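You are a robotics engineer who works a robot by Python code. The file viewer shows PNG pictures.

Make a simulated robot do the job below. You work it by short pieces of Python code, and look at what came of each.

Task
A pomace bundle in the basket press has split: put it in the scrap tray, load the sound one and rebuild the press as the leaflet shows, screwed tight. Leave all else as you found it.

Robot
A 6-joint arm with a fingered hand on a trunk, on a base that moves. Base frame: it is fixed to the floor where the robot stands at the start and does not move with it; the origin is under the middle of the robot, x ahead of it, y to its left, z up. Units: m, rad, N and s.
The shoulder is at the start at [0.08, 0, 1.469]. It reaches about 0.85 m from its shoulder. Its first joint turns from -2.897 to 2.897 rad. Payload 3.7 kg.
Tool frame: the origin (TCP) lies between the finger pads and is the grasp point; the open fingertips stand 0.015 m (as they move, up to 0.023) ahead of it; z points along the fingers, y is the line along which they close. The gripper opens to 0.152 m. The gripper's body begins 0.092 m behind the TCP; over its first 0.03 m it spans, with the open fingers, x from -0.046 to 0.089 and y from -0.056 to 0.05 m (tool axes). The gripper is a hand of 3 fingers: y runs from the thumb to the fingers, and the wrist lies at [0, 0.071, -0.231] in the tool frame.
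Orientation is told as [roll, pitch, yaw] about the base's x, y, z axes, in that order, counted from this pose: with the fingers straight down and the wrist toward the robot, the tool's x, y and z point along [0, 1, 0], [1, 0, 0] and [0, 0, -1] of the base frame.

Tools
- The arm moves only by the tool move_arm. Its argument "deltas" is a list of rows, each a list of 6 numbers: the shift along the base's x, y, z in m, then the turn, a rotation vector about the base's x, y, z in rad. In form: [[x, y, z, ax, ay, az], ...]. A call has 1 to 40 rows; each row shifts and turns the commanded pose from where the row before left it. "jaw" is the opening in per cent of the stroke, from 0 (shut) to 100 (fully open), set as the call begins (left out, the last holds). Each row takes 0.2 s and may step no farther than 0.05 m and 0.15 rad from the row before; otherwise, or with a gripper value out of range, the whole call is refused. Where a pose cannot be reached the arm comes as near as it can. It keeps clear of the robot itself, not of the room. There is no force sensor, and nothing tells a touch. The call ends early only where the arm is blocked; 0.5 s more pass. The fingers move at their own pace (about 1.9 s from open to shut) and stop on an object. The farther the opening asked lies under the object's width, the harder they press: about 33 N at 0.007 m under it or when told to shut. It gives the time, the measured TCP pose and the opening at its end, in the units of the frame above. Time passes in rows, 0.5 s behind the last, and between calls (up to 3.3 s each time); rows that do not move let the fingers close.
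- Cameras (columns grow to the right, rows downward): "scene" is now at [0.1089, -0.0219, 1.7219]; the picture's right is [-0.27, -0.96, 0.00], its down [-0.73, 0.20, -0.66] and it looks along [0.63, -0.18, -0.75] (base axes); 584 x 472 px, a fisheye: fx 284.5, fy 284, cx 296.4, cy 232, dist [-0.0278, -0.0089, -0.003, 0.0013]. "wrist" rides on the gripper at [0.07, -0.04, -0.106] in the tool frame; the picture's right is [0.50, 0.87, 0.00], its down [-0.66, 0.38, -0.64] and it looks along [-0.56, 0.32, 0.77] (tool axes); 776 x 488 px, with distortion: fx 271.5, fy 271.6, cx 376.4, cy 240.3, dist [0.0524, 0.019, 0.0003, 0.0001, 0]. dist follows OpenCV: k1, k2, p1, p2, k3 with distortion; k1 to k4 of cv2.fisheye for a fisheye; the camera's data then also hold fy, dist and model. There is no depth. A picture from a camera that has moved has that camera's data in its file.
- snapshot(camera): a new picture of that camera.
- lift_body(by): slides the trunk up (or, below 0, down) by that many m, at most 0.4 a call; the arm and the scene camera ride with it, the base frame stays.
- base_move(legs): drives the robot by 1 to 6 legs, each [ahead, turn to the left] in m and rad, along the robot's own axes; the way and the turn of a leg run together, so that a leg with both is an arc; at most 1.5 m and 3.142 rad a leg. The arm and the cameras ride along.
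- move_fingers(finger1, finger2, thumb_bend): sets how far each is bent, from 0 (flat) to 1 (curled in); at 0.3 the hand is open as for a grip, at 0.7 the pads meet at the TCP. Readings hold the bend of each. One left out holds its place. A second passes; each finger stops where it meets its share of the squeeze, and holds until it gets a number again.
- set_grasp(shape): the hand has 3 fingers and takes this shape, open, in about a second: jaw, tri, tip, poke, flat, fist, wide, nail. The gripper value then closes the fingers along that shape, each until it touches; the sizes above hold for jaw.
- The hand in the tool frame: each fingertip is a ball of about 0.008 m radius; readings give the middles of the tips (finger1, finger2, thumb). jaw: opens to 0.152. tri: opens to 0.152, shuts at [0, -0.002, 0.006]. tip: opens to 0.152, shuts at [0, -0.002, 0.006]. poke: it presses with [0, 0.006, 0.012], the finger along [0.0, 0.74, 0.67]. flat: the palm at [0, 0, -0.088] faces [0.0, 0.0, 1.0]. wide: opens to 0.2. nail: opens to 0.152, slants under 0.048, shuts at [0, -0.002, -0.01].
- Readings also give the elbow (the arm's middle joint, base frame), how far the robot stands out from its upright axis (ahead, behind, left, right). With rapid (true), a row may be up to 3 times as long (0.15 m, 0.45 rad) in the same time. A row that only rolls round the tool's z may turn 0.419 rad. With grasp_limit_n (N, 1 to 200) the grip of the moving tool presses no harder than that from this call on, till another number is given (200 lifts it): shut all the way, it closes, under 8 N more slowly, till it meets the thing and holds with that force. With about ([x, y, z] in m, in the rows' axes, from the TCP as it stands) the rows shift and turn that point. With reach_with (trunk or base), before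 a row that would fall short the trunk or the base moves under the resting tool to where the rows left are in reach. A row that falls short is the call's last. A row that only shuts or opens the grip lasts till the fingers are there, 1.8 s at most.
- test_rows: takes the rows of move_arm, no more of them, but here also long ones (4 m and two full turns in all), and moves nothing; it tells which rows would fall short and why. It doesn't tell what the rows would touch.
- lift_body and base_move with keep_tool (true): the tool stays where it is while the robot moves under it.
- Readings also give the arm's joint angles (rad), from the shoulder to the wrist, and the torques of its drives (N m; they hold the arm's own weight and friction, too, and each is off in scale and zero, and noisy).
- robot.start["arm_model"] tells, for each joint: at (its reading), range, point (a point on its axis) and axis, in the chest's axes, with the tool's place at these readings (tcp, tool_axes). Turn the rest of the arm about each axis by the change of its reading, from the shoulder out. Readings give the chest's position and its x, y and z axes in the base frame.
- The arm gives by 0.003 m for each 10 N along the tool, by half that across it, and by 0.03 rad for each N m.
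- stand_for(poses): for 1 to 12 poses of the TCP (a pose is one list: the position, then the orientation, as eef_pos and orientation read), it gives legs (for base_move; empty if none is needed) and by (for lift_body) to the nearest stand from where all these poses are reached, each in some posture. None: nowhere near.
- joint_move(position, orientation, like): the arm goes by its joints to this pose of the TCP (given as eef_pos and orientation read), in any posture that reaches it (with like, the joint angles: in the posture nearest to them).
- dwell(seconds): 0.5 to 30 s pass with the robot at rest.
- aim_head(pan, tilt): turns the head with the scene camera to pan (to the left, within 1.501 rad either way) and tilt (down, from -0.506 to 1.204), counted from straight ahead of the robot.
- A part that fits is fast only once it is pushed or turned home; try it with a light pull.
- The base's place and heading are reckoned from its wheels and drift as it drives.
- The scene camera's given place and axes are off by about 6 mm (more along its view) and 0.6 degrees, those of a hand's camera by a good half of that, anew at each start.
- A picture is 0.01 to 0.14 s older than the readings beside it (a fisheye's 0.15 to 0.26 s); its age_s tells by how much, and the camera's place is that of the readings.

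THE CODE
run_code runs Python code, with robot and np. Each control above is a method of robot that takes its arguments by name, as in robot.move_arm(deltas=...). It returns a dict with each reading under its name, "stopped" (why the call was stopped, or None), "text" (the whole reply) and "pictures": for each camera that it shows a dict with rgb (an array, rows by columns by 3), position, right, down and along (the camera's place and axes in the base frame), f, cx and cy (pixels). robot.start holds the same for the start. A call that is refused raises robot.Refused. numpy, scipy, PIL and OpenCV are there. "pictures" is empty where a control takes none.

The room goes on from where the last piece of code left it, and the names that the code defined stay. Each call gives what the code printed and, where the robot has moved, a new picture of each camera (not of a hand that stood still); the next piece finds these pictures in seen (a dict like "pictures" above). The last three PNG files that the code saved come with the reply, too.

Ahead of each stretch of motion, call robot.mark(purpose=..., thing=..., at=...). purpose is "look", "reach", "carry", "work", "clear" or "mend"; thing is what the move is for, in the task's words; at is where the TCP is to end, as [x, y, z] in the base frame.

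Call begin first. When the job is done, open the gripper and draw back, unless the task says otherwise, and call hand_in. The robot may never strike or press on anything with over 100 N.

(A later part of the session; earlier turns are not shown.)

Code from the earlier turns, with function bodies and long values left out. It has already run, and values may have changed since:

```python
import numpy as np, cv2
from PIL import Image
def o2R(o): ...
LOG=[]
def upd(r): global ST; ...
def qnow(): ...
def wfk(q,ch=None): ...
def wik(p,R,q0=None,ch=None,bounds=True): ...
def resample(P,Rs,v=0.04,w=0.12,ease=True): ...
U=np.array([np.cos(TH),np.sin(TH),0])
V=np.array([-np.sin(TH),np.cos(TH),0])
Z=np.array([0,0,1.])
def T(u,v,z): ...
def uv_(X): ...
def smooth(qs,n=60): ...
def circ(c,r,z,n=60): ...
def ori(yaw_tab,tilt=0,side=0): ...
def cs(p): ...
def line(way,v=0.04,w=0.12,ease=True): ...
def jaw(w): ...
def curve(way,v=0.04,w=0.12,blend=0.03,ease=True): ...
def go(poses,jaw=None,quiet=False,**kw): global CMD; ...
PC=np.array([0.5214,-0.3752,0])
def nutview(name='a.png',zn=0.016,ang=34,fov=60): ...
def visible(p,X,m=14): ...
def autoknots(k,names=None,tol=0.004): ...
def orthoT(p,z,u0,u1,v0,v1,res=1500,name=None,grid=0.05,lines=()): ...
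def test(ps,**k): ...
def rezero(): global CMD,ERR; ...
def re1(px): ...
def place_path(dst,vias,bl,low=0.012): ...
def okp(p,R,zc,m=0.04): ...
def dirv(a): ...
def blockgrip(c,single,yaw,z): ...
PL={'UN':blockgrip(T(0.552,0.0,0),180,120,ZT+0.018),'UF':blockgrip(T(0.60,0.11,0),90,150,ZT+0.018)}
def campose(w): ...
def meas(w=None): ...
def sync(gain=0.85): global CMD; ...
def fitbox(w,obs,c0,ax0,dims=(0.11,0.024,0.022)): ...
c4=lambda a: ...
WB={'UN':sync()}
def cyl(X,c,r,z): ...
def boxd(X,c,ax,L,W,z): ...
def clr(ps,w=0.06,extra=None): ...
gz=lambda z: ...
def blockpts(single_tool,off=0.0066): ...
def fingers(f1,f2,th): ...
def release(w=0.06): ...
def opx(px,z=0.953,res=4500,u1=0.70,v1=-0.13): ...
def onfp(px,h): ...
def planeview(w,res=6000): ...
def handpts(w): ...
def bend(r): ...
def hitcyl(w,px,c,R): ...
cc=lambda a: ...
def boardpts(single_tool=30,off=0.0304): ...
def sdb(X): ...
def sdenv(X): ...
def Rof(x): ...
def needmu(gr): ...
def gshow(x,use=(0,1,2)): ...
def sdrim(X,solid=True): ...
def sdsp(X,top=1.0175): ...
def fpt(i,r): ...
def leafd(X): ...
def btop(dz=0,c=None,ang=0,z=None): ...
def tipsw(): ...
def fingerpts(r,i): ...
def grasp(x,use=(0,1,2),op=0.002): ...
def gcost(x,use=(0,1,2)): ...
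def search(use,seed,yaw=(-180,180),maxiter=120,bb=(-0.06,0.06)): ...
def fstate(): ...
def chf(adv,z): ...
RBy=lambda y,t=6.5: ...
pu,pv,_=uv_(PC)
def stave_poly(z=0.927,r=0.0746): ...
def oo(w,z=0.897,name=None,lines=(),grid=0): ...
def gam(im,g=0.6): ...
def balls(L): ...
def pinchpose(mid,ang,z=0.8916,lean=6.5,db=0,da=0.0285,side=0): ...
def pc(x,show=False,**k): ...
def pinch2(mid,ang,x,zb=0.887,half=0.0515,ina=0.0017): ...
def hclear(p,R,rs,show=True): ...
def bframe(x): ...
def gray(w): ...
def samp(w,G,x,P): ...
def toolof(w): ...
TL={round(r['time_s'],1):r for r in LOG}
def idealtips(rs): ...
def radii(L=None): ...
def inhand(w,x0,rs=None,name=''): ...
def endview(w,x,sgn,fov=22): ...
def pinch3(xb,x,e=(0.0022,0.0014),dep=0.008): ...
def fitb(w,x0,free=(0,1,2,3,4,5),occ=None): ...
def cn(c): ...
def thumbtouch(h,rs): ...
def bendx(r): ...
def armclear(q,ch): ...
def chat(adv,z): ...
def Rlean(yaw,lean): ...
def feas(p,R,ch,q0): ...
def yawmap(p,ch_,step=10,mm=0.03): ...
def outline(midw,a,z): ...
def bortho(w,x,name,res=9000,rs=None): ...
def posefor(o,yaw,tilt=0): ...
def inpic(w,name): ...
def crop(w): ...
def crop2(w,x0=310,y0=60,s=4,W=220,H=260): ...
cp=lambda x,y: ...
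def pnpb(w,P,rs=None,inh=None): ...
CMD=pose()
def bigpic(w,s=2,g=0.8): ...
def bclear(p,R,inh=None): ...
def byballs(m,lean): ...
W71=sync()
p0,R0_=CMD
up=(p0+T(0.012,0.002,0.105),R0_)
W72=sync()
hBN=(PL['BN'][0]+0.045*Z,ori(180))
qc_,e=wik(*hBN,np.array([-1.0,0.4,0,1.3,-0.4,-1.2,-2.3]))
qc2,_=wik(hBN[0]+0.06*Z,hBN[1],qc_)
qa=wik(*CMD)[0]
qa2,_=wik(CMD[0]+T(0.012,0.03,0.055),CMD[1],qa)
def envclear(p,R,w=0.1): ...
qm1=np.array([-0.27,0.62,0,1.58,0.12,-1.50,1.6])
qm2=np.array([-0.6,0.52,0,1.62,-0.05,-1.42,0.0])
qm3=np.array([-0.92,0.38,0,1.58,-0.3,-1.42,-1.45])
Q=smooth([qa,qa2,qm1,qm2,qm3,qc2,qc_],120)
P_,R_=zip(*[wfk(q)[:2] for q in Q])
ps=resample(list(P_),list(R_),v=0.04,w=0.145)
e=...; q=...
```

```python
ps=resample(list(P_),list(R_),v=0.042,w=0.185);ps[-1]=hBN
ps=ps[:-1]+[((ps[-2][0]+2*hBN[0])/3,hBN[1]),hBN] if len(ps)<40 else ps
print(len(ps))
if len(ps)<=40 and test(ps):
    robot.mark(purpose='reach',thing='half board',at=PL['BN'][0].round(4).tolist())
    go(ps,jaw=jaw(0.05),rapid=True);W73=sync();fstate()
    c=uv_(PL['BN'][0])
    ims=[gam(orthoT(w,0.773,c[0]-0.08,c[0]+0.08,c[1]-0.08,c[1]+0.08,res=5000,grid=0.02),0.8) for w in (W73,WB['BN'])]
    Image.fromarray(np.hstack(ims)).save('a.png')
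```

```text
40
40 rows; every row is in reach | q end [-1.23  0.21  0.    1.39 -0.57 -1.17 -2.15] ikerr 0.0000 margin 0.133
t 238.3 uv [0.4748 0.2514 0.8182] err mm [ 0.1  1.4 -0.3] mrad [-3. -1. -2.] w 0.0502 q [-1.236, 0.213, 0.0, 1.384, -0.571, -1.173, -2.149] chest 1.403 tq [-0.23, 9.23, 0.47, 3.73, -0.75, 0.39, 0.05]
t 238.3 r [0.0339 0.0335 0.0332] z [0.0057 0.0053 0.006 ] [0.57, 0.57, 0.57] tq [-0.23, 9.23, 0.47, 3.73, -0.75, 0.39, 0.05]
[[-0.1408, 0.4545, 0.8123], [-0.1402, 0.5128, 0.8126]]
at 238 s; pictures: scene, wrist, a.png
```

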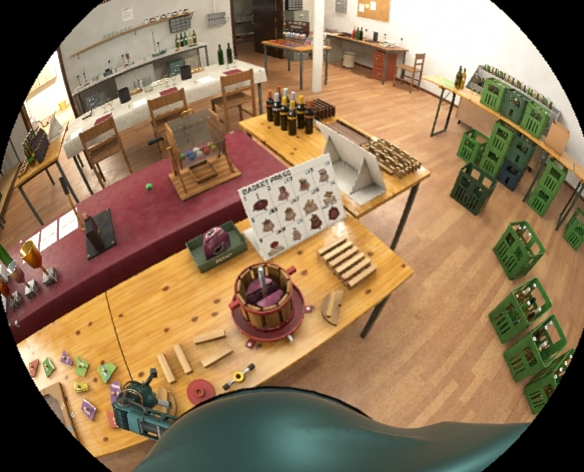

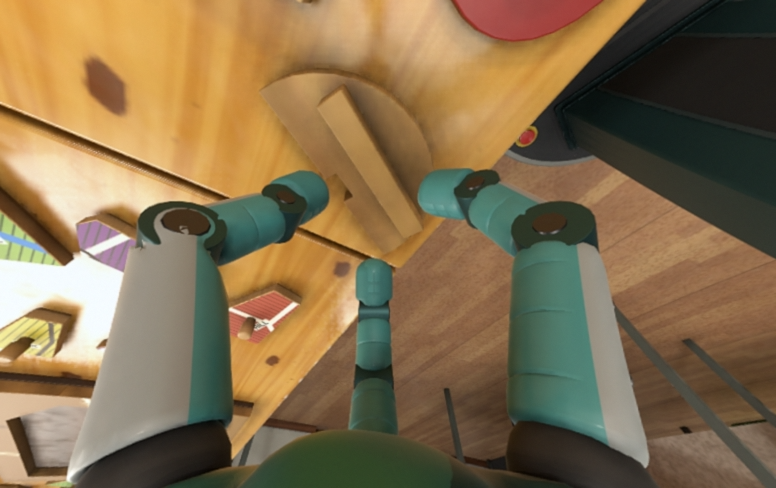

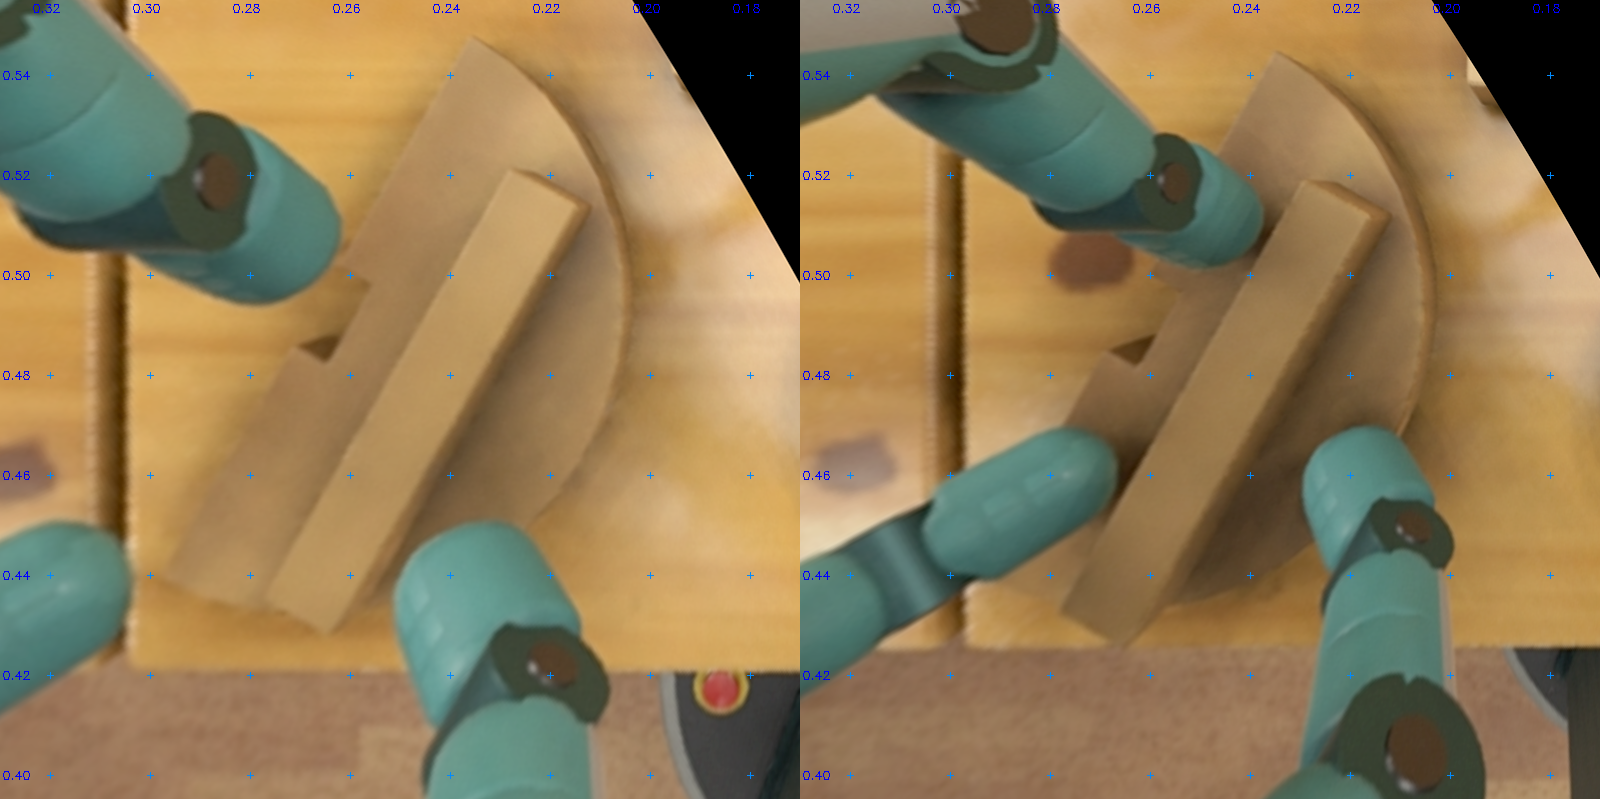

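```python
gB=(T(0.475,0.2456,0.7745)+0.0057*dirv(59.8),ori(179.8))
ps=line([CMD,(gB[0]+0.005*Z,gB[1])],v=0.018,w=0.05)+[gB]
go(ps)
fingers(0.665,0.66,0.66)
W74=sync();print(uv_(CMD[0]).round(4),TL[114.8]['bend'],TL[114.8]['fingertips'])
Image.fromarray(np.hstack([gam(cv2.resize(w['rgb'][20:400,200:580],None,fx=2.3,fy=2.3,interpolation=cv2.INTER_CUBIC),0.8) for w in (W74,WB['BN0'])])).save('a.png');print(uv_(toolof(WB['BN0'])[0]).round(4))
```

```text
t 239.7 uv [0.4778 0.2504 0.7746] err mm [-0.1 -0.1  0.1] mrad [-3. -1.  2.] w 0.0502 q [-1.227, 0.246, 0.0, 1.168, -0.621, -1.016, -2.039] chest 1.403 tq [-0.17, 10.15, 0.49, 3.48, -0.7, 0.29, 0.02]
t 241.0 tips r [0.0198 0.0184 0.0169] z [0.0086 0.0075 0.0065] bend [0.64, 0.65, 0.66] w 0.0158
[0.4778 0.2502 0.7748] [0.64, 0.63, 0.64] [[0.0163, 0.009, 0.0063], [-0.0185, 0.0109, 0.0069], [-0.0001, -0.0204, 0.0052]]
[0.4764 0.2505 0.7767]
at 241 s; pictures: scene, wrist, a.png
```

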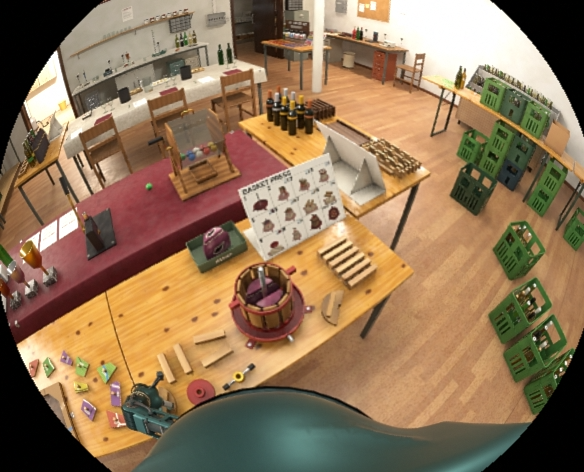

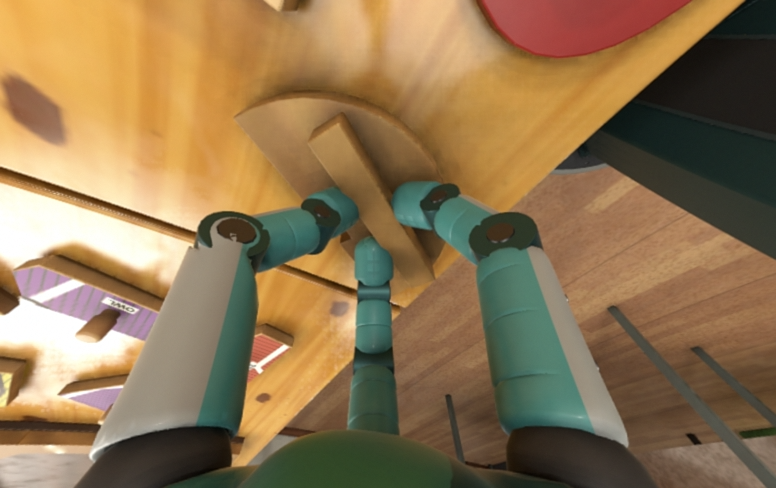

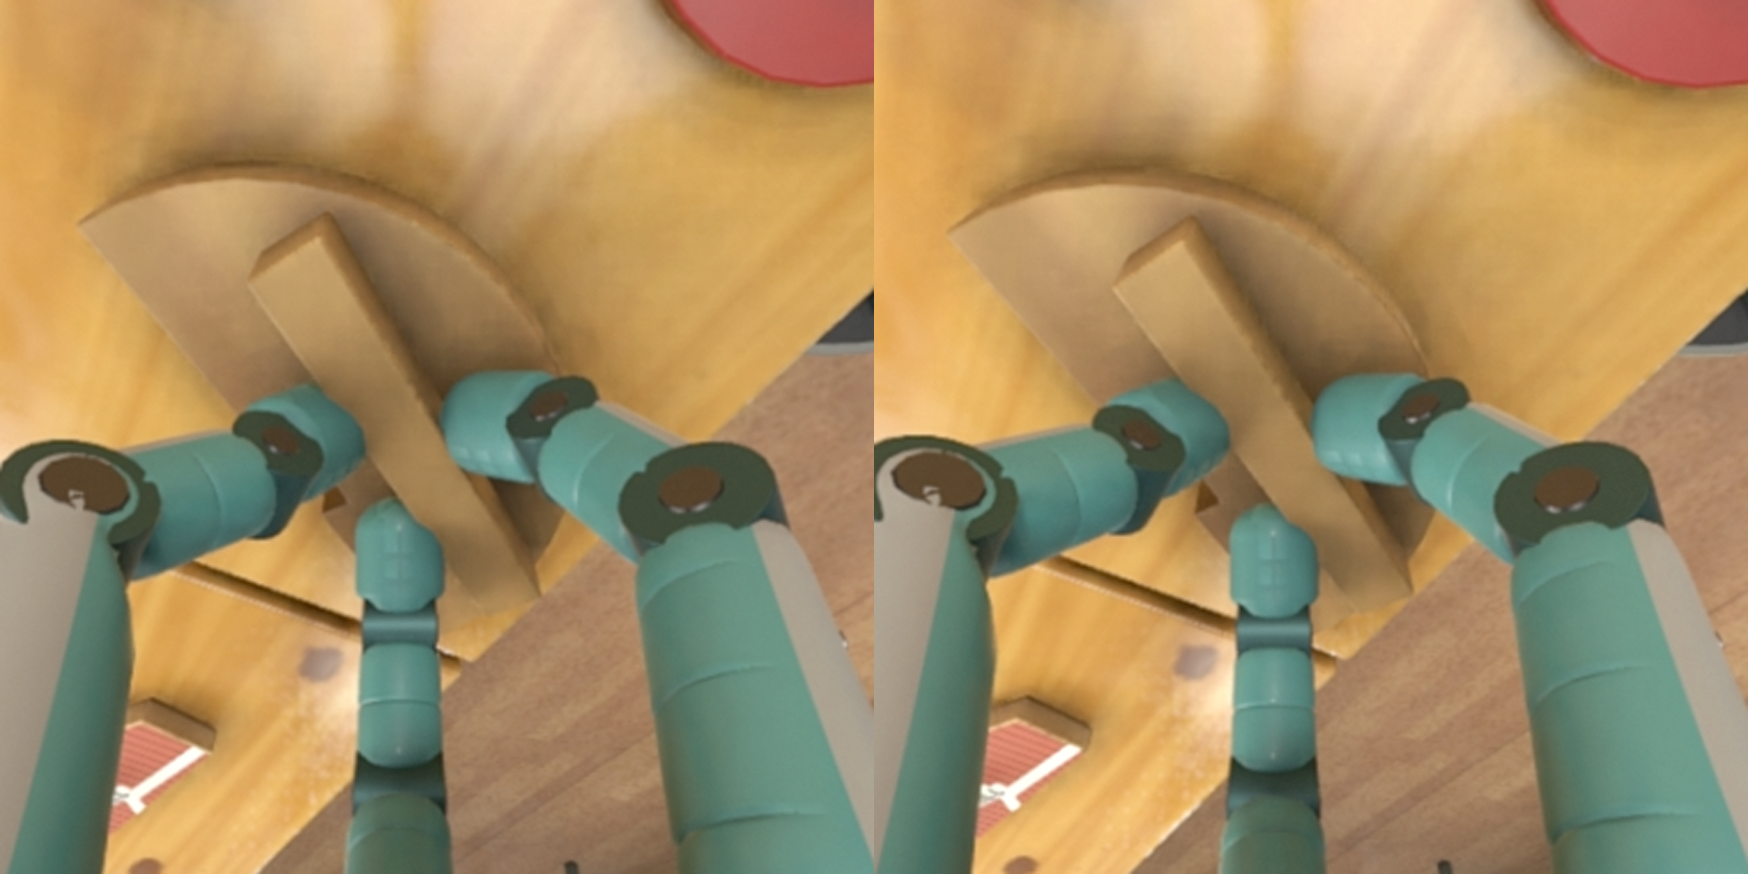

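```python
TOP=0.897;BUN=False
p0,R0_=CMD;R1=ori(120)
hv=(PC+T(-0.036,0.0005,0.974),R1)
ps=[(p0+0.004*Z,R0_)]+curve([(p0+0.004*Z,R0_),(p0+0.07*Z,R0_),(T(0.525,-0.04,0.985),ori(128)),(PC+T(-0.056,0.02,0.985),R1),(PC+T(-0.048,0.0005,0.98),R1),hv],v=0.04,w=0.12,blend=[0.04,0.08,0.012,0.004])
clr(ps,0.02,boardpts(30))
if test(ps):
    robot.mark(purpose='carry',thing='half board',at=(PC+T(-0.031,0,0.93)).round(4).tolist())
    go(ps);W75=sync();fstate()
    Image.fromarray(np.hstack([gam(cv2.resize(w['rgb'][20:400,200:580],None,fx=2.3,fy=2.3,interpolation=cv2.INTER_CUBIC),0.8) for w in (W74,W75)])).save('a.png')
    zb=CMD[0][2]-0.0175
    Image.fromarray(gam(orthoT(W75,zb,pu-0.1,pu+0.06,pv-0.09,pv+0.09,res=5500,grid=0.01,lines=[circ(PC,0.007,zb)]),0.8)).save('b.png')
```

```text
spindle [99 99 99 99 99 99 99 99 99 99 99 99 62 30 20 16  9]
   stack [99 99 99 99 99 99 99 99 99 99 91 68 59 59 59 56 48]
  basket [99 99 99 99 99 99 99 99 99 69 42 34 29 29 29 26 18]
  bundle [99 99 99 99 99 99 99 99 99 99 99 99 99 99 99 99 99]
17 rows; every row is in reach | q end [ 0.01  0.33  0.    1.81 -0.42 -1.57 -2.59] ikerr 0.0000 margin 0.224
t 244.9 uv [ 0.5636 -0.2336  0.9744] err mm [ 0.5 -1.6  0.4] mrad [ 7. -0.  4.] w 0.0156 q [0.021, 0.339, 0.0, 1.806, -0.405, -1.567, -2.592] chest 1.403 tq [-0.57, 11.79, 0.52, 3.87, -0.65, 0.64, 0.06]
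t 244.9 r [0.0179 0.0163 0.0164] z [0.0082 0.0073 0.007 ] [0.64, 0.65, 0.66] tq [-0.57, 11.79, 0.52, 3.87, -0.65, 0.64, 0.06]
[[-0.0531, -0.0006, 0.9661], [-0.0273, 0.0134, 0.967]]
at 245 s; pictures: scene, wrist, a.png, b.png
```

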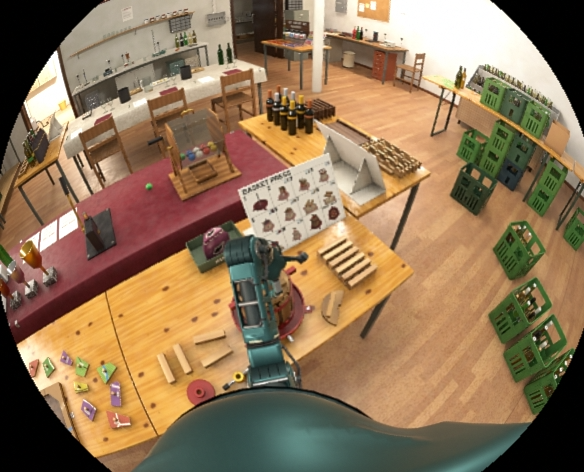

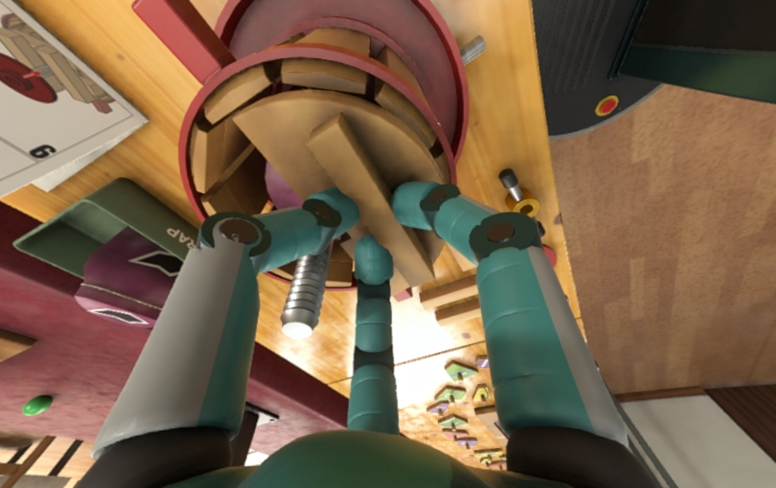

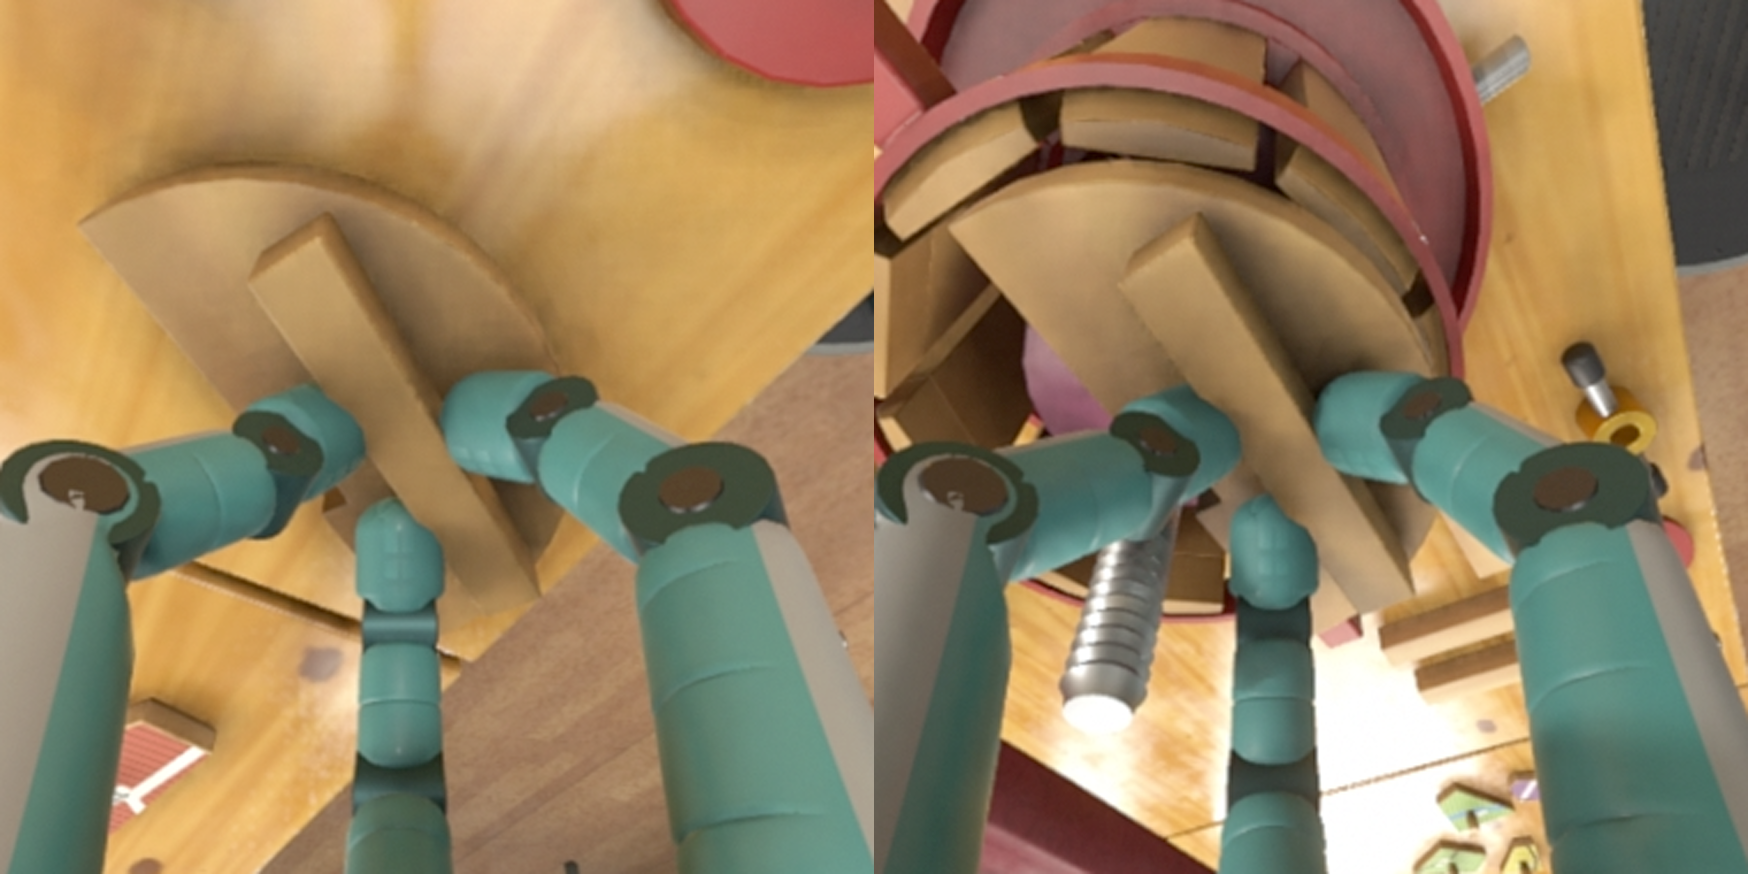

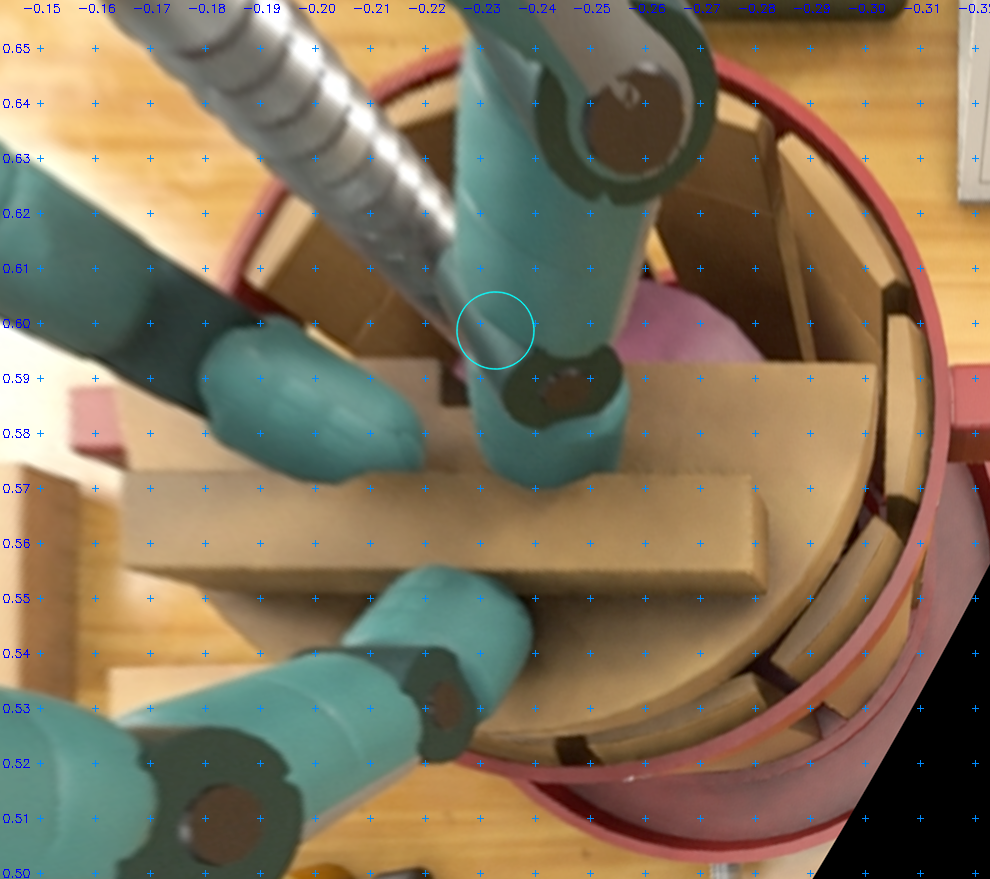

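```python
gP=PC+T(-0.0302,0.0005,0)
ps=[(gP+T(-0.002,0,0.970),R1),(gP+0.962*Z,R1),(gP+0.953*Z,R1),(gP+0.944*Z,R1),(gP+0.937*Z,R1),(gP+0.9325*Z,R1),(gP+0.9302*Z,R1)]
go(ps);W76=sync();fstate();print(uv_(CMD[0]-PC).round(4))
Image.fromarray(np.hstack([gam(cv2.resize(w['rgb'][20:400,200:580],None,fx=2.3,fy=2.3,interpolation=cv2.INTER_CUBIC),0.8) for w in (W75,W76)])).save('a.png')
```

```text
t 246.7 uv [ 0.5679 -0.2317  0.9306] err mm [-0.5  0.7  0.4] mrad [ 1. -5. -8.] w 0.0155 q [0.009, 0.297, 0.0, 1.691, -0.424, -1.422, -2.508] chest 1.403 tq [-0.13, 10.93, 0.44, 3.67, -0.56, 0.63, 0.04]
t 246.7 r [0.0179 0.0163 0.0164] z [0.0082 0.0073 0.007 ] [0.64, 0.65, 0.66] tq [-0.13, 10.93, 0.44, 3.67, -0.56, 0.63, 0.04]
[[-0.0486, 0.0011, 0.9221], [-0.0226, 0.0149, 0.9231]]
[-0.0307  0.0007  0.9304]
at 247 s; pictures: scene, wrist, a.png
```

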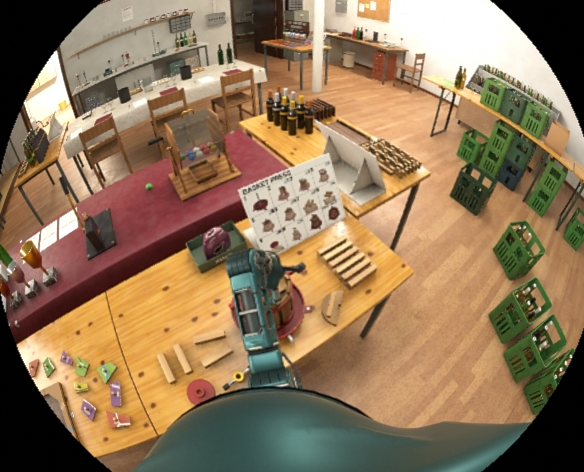

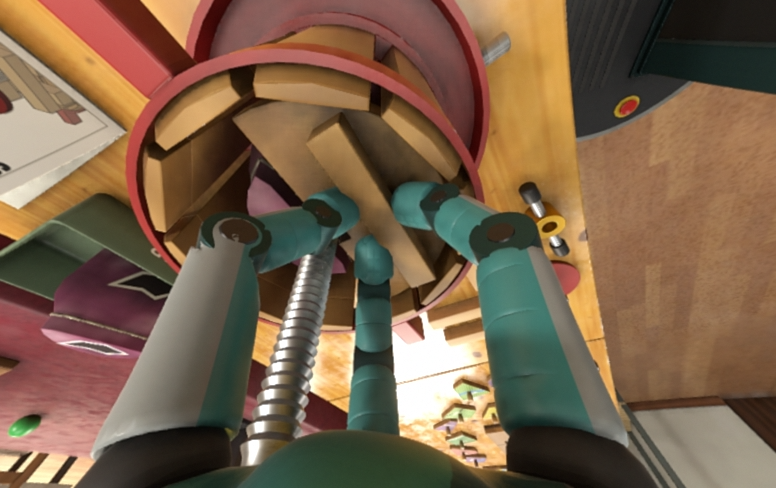

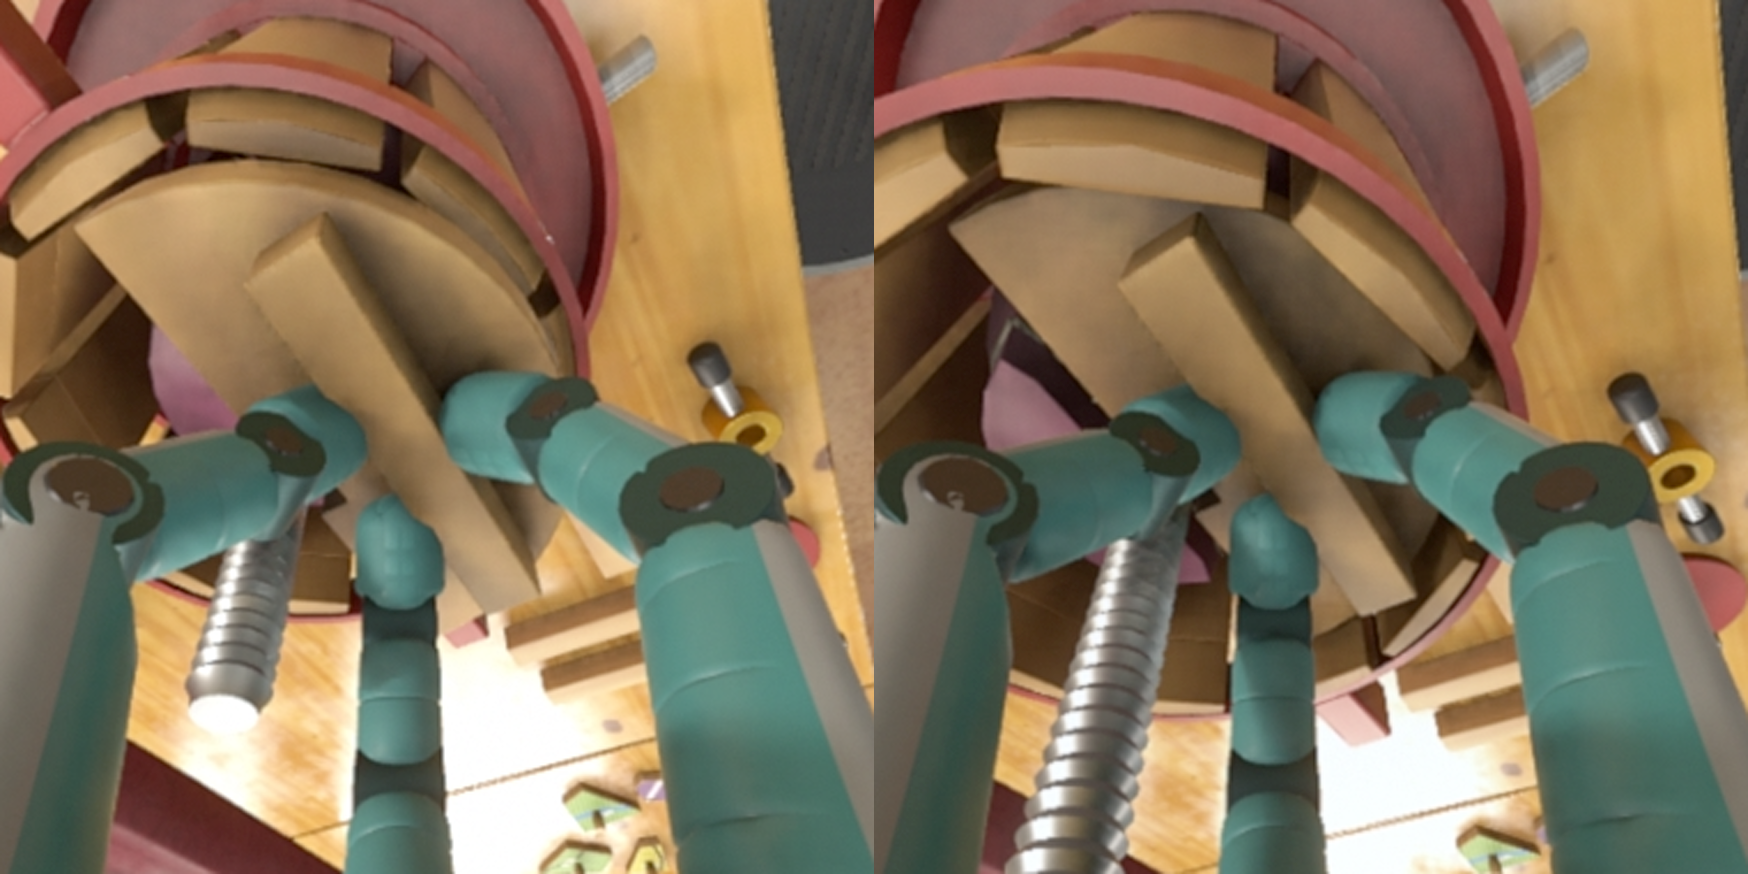

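```python
robot.mark(purpose='clear',thing='half board',at=(CMD[0]+0.05*Z).round(4).tolist())
upd(robot.move_arm(deltas=[[0]*6],jaw=jaw(0.047)));fstate();W77=sync()
Image.fromarray(np.hstack([gam(cv2.resize(w['rgb'][20:400,200:580],None,fx=2.3,fy=2.3,interpolation=cv2.INTER_CUBIC),0.8) for w in (W76,W77)])).save('a.png')
TOP=0.927
p0,R0_=CMD;hBF=(PL['BF'][0]+0.042*Z,ori(100))
ps=[(p0+0.008*Z,R0_)]+curve([(p0+0.008*Z,R0_),(p0+T(-0.002,0,0.036),R0_),(p0+T(-0.045,-0.012,0.05),R0_),(T(0.485,-0.40,0.96),ori(104)),(hBF[0]+0.03*Z,hBF[1]),hBF],v=0.036,w=0.12,blend=[0.012,0.02,0.06,0.01])
clr(ps,0.047)
if radii().min()>0.028 and test(ps):
    robot.mark(purpose='reach',thing='half board',at=PL['BF'][0].round(4).tolist())
    go(ps);W78=sync();fstate()
    c=uv_(PL['BF'][0])
    Image.fromarray(gam(orthoT(W78,0.772,c[0]-0.08,c[0]+0.08,c[1]-0.08,c[1]+0.08,res=6000,grid=0.01),0.8)).save('b.png')
```

```text
t 248.1 r [0.0308 0.0321 0.0319] z [0.0058 0.0054 0.0059] [0.58, 0.58, 0.58] tq [0.06, 10.71, 0.53, 3.13, -0.59, 0.21, -0.07]
[[-0.0615, 0.0003, 0.9244], [-0.0146, 0.0285, 0.9251]]
 spindle [14 17 32 37 43 67 99 99 99 99 99 99]
   stack [-3 15 34 37 34 45 65 79 83 86 91 91]
  basket [-3 15 34 37 32 34 51 62 63 60 62 53]
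  bundle [99 99 99 99 99 99 99 99 99 99 99 99]
12 rows; every row is in reach | q end [ 0.46  0.47  0.    0.98 -0.47 -0.9  -2.37] ikerr 0.0000 margin 0.328
t 251.0 uv [ 0.4833 -0.4246  0.8201] err mm [-1.5  0.8  0.6] mrad [6. 5. 1.] w 0.0467 q [0.463, 0.478, 0.0, 0.976, -0.464, -0.904, -2.379] chest 1.403 tq [-0.39, 12.7, 0.49, 3.64, -0.6, 0.5, 0.05]
t 251.0 r [0.0322 0.0321 0.0319] z [0.0058 0.0054 0.0059] [0.57, 0.58, 0.58] tq [-0.39, 12.7, 0.49, 3.64, -0.6, 0.5, 0.05]
[[-0.1455, -0.1824, 0.8143], [-0.0905, -0.1719, 0.8144]]
at 251 s; pictures: scene, wrist, a.png, b.png
```

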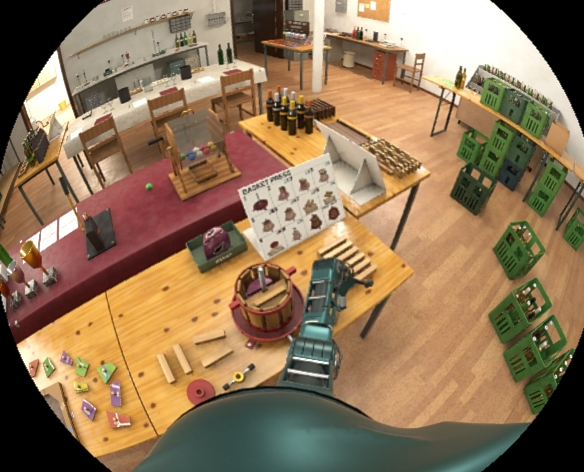

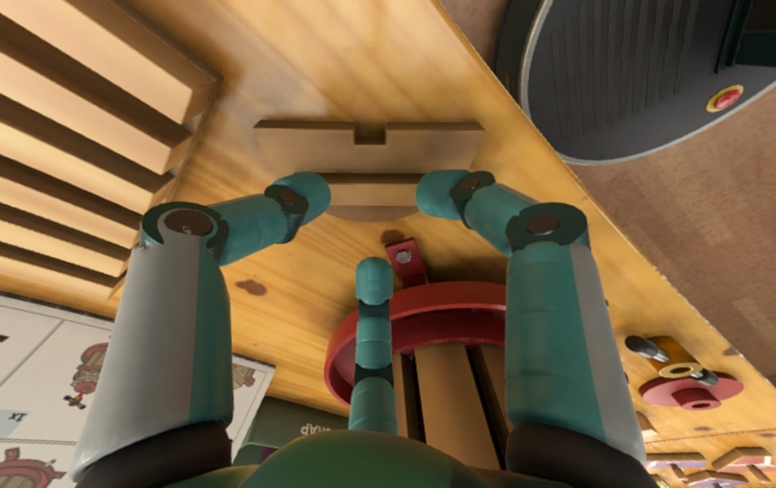

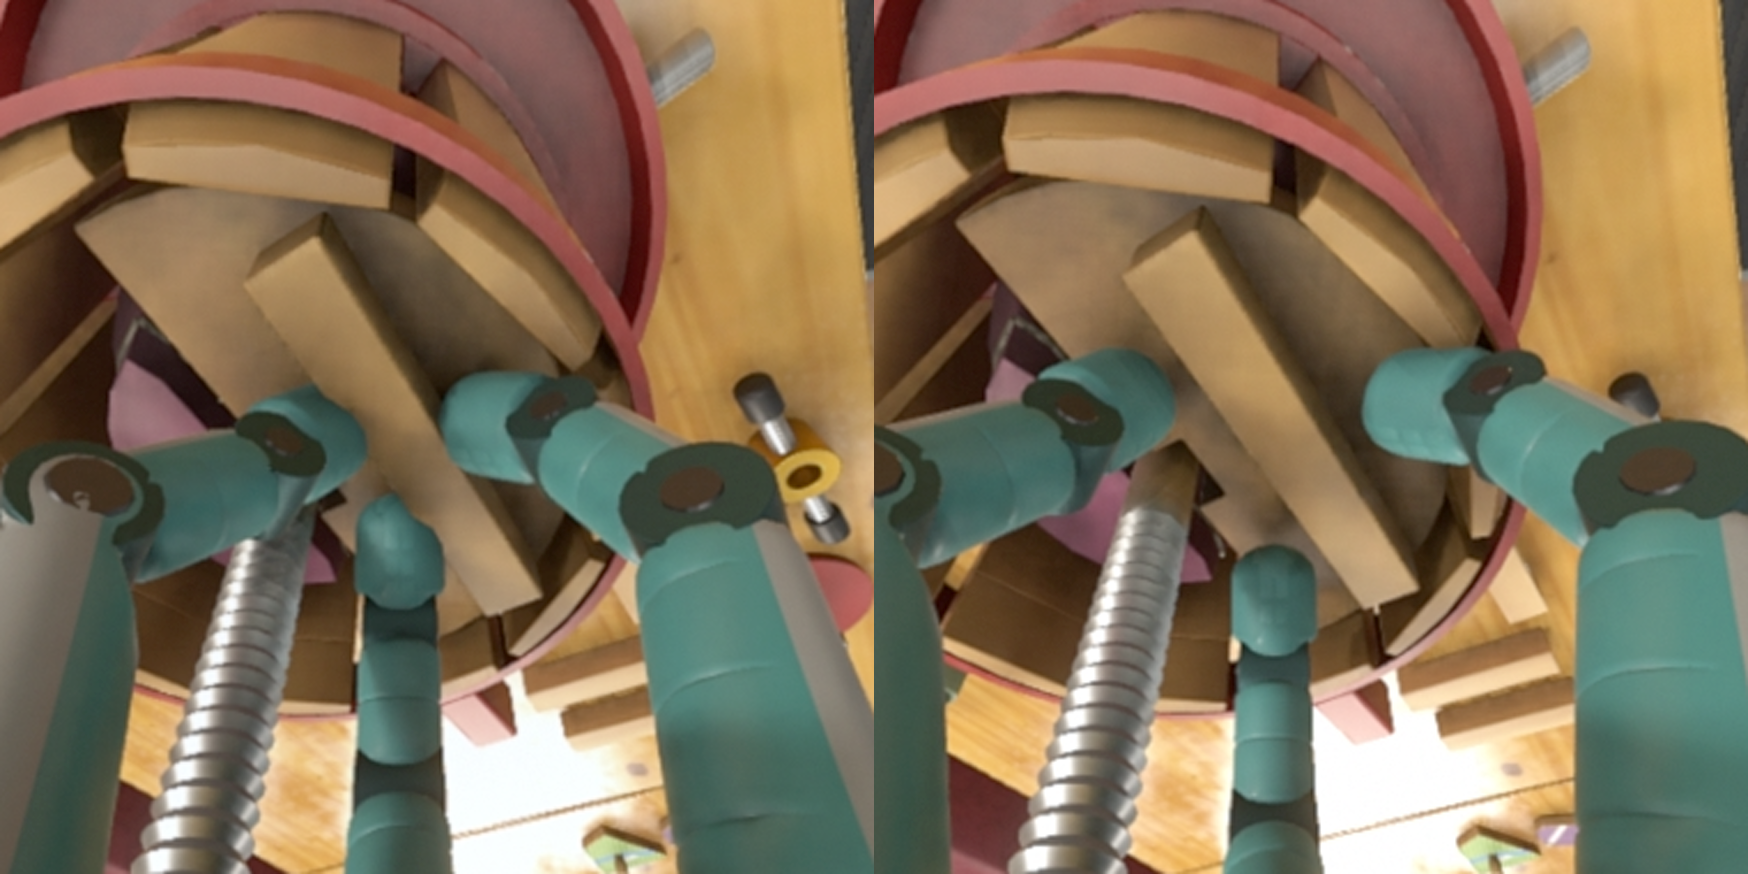

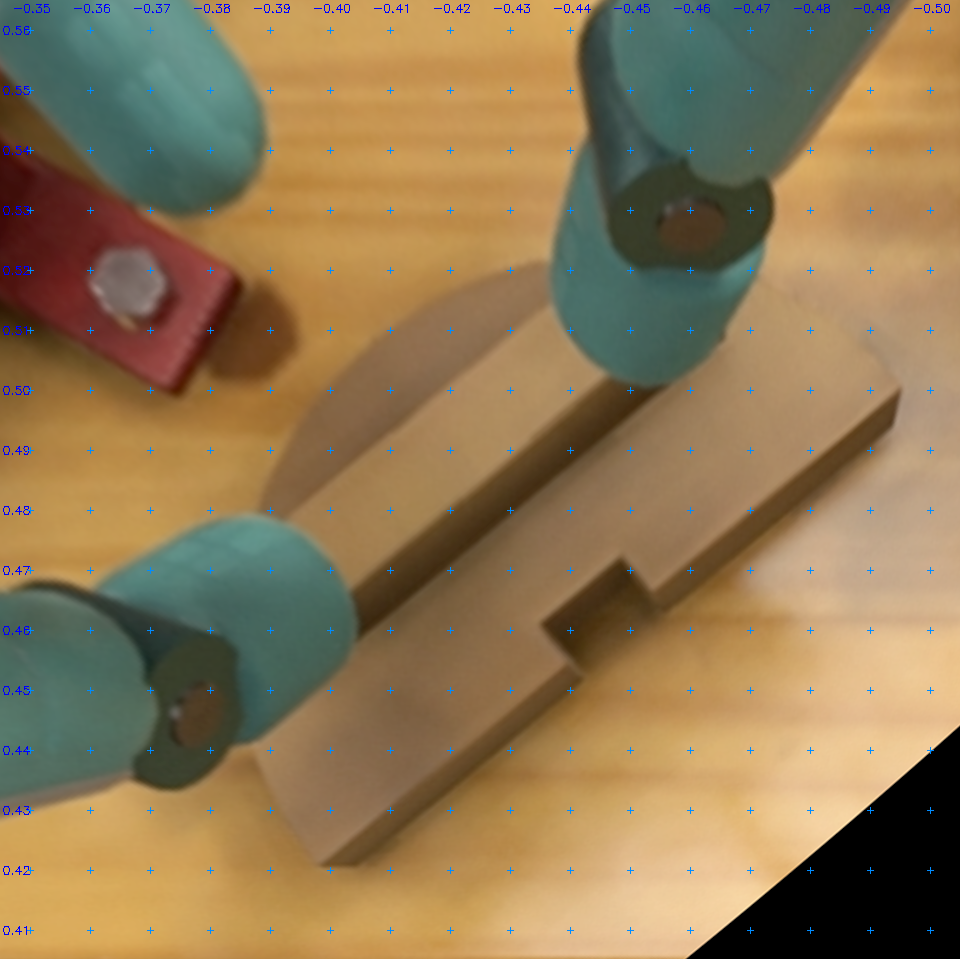

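```python
gB=(T(0.4870,-0.4251,0.7752),ori(99.3))
ps=line([CMD,(gB[0]+0.005*Z,gB[1])],v=0.018,w=0.05)+[gB]
go(ps)
fingers(0.66,0.665,0.66)
W79=sync();print(uv_(CMD[0]).round(4))
Image.fromarray(np.hstack([gam(cv2.resize(w['rgb'][20:400,200:580],None,fx=2.3,fy=2.3,interpolation=cv2.INTER_CUBIC),0.8) for w in (W79,WB['BF0'])])).save('a.png');print(uv_(toolof(WB['BF0'])[0]).round(4))
```

```text
t 252.3 uv [ 0.4886 -0.4241  0.7749] err mm [ 1.8  0.6 -0.3] mrad [ 2. -1.  6.] w 0.0467 q [0.456, 0.576, 0.0, 0.609, -0.613, -0.674, -2.161] chest 1.403 tq [0.36, 13.72, 0.52, 3.64, -0.51, 0.38, 0.01]
t 253.6 tips r [0.0153 0.0203 0.0162] z [0.0053 0.008  0.0051] bend [0.67, 0.63, 0.65] w 0.0108
[ 0.4873 -0.4246  0.7745]
[ 0.4849 -0.4258  0.7762]
at 254 s; pictures: scene, wrist, a.png
```

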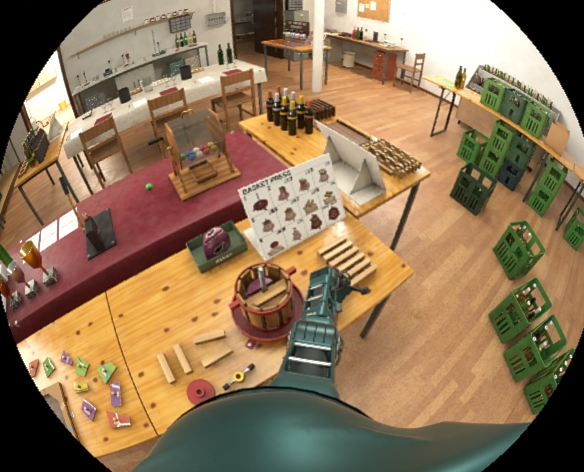

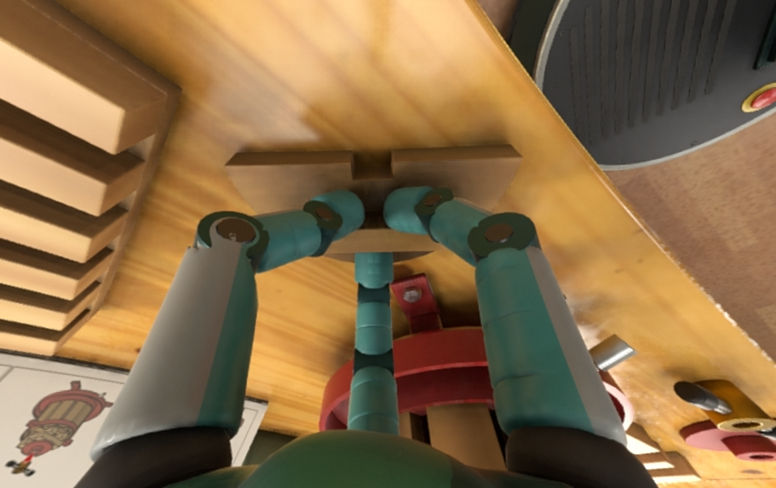

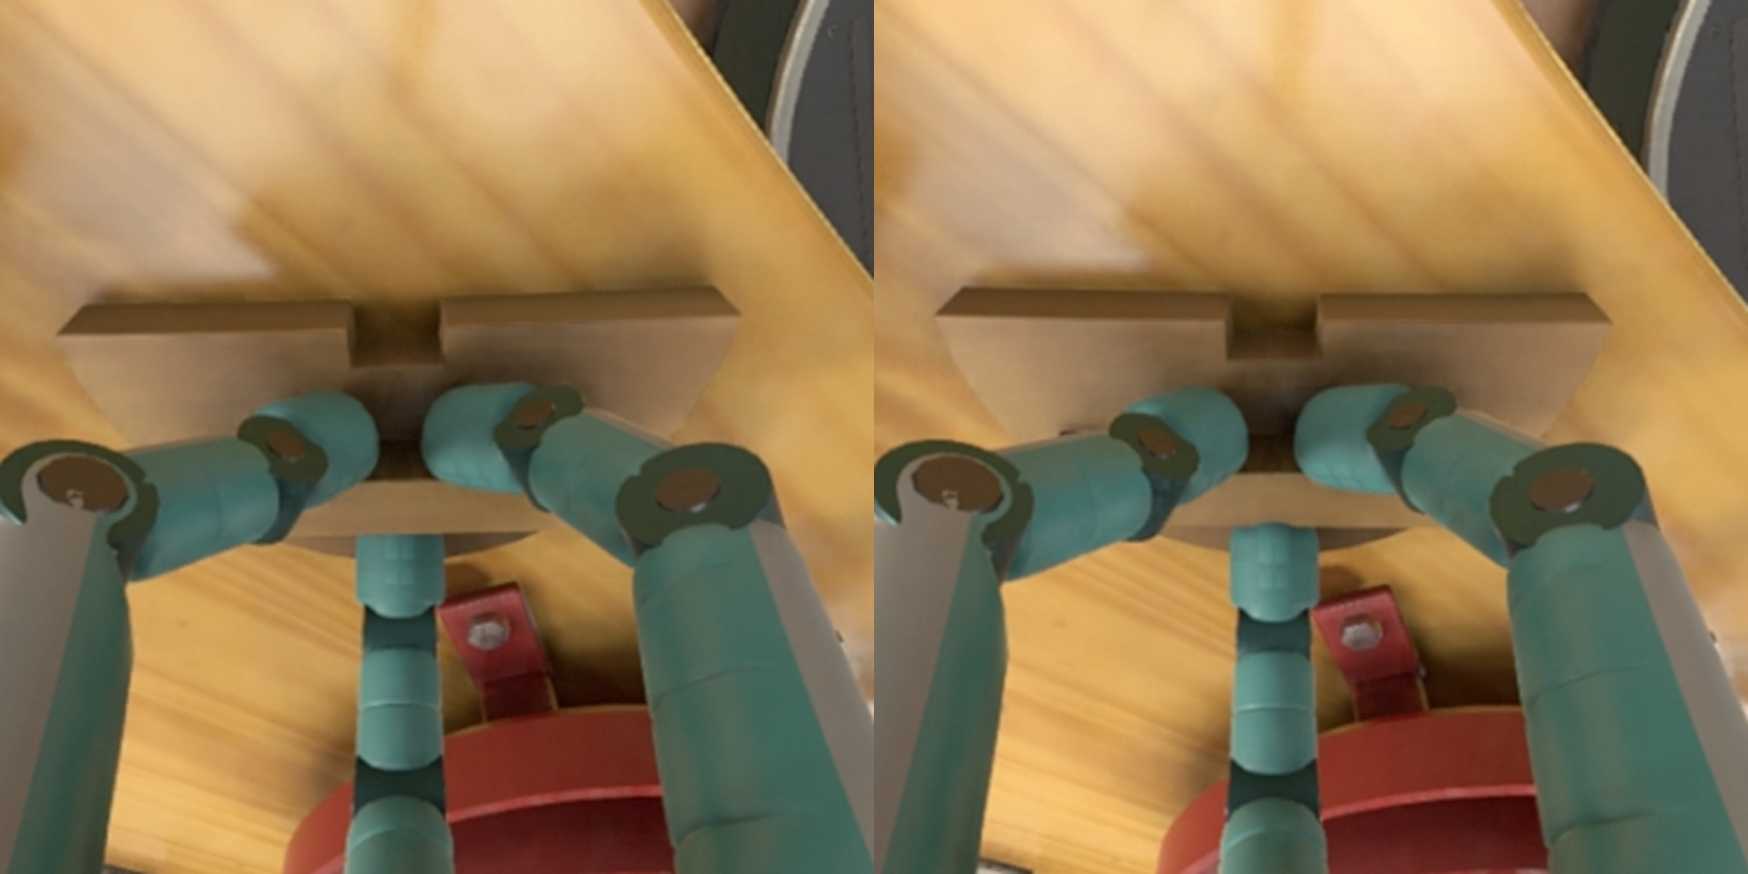

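```python
p0,R0_=CMD;R1=ori(60)
hv=(PC+T(0.037,0.0005,0.973),R1)
ps=[(p0+0.004*Z,R0_)]+curve([(p0+0.004*Z,R0_),(p0+T(0.0,-0.003,0.10),R0_),(T(0.56,-0.40,0.985),ori(78)),(PC+T(0.062,-0.075,0.985),ori(62)),(PC+T(0.052,0.0005,0.979),R1),hv],v=0.036,w=0.1,blend=[0.05,0.05,0.03,0.006])
clr(ps,0.02,boardpts(150))
if test(ps):
    robot.mark(purpose='carry',thing='half board',at=(PC+T(0.031,0,0.93)).round(4).tolist())
    go(ps);W80=sync();fstate()
    zb=CMD[0][2]-0.016
    Image.fromarray(gam(orthoT(W80,zb,pu-0.06,pu+0.1,pv-0.09,pv+0.09,res=5500,grid=0.01,lines=[circ(PC,0.007,zb)]),0.8)).save('b.png');print(uv_(CMD[0]-PC).round(4),uv_(W80['position']-PC).round(4))
    Image.fromarray(gam(orthoT(W80,0.913,pu-0.09,pu+0.07,pv-0.09,pv+0.09,res=5500,grid=0.01,lines=[circ(PC,0.007,0.913),circ(PC,0.0685,0.913)]),0.8)).save('c.png')
```

```text
spindle [99 99 99 99 99 99 99 99 83 53 27 18 17 19  9]
   stack [77 89 99 97 92 87 70 53 36 29 29 28 26 23 17]
  basket [43 51 55 65 56 53 38 26 29 29 29 28 26 23 17]
  bundle [99 99 99 99 99 99 99 99 99 99 99 99 99 99 99]
15 rows; every row is in reach | q end [-0.09  0.75  0.    1.06 -0.72 -1.91 -1.53] ikerr 0.0000 margin 0.095
t 257.1 uv [ 0.6351 -0.234   0.9737] err mm [-1.  -1.6  0.7] mrad [-3. -1. -4.] w 0.0148 q [-0.084, 0.747, 0.0, 1.061, -0.723, -1.913, -1.527] chest 1.403 tq [0.08, 16.51, 0.51, 3.32, -0.69, 0.09, -0.05]
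t 257.1 r [0.0186 0.0198 0.0166] z [0.0067 0.0078 0.0062] [0.65, 0.63, 0.66] tq [0.08, 16.51, 0.51, 3.32, -0.69, 0.09, -0.05]
[[0.0268, 0.0146, 0.9667], [0.056, -0.0012, 0.9657]]
[ 0.0362 -0.0014  0.9735] [-0.0446  0.0006  1.0791]
at 257 s; pictures: scene, wrist, b.png, c.png
```

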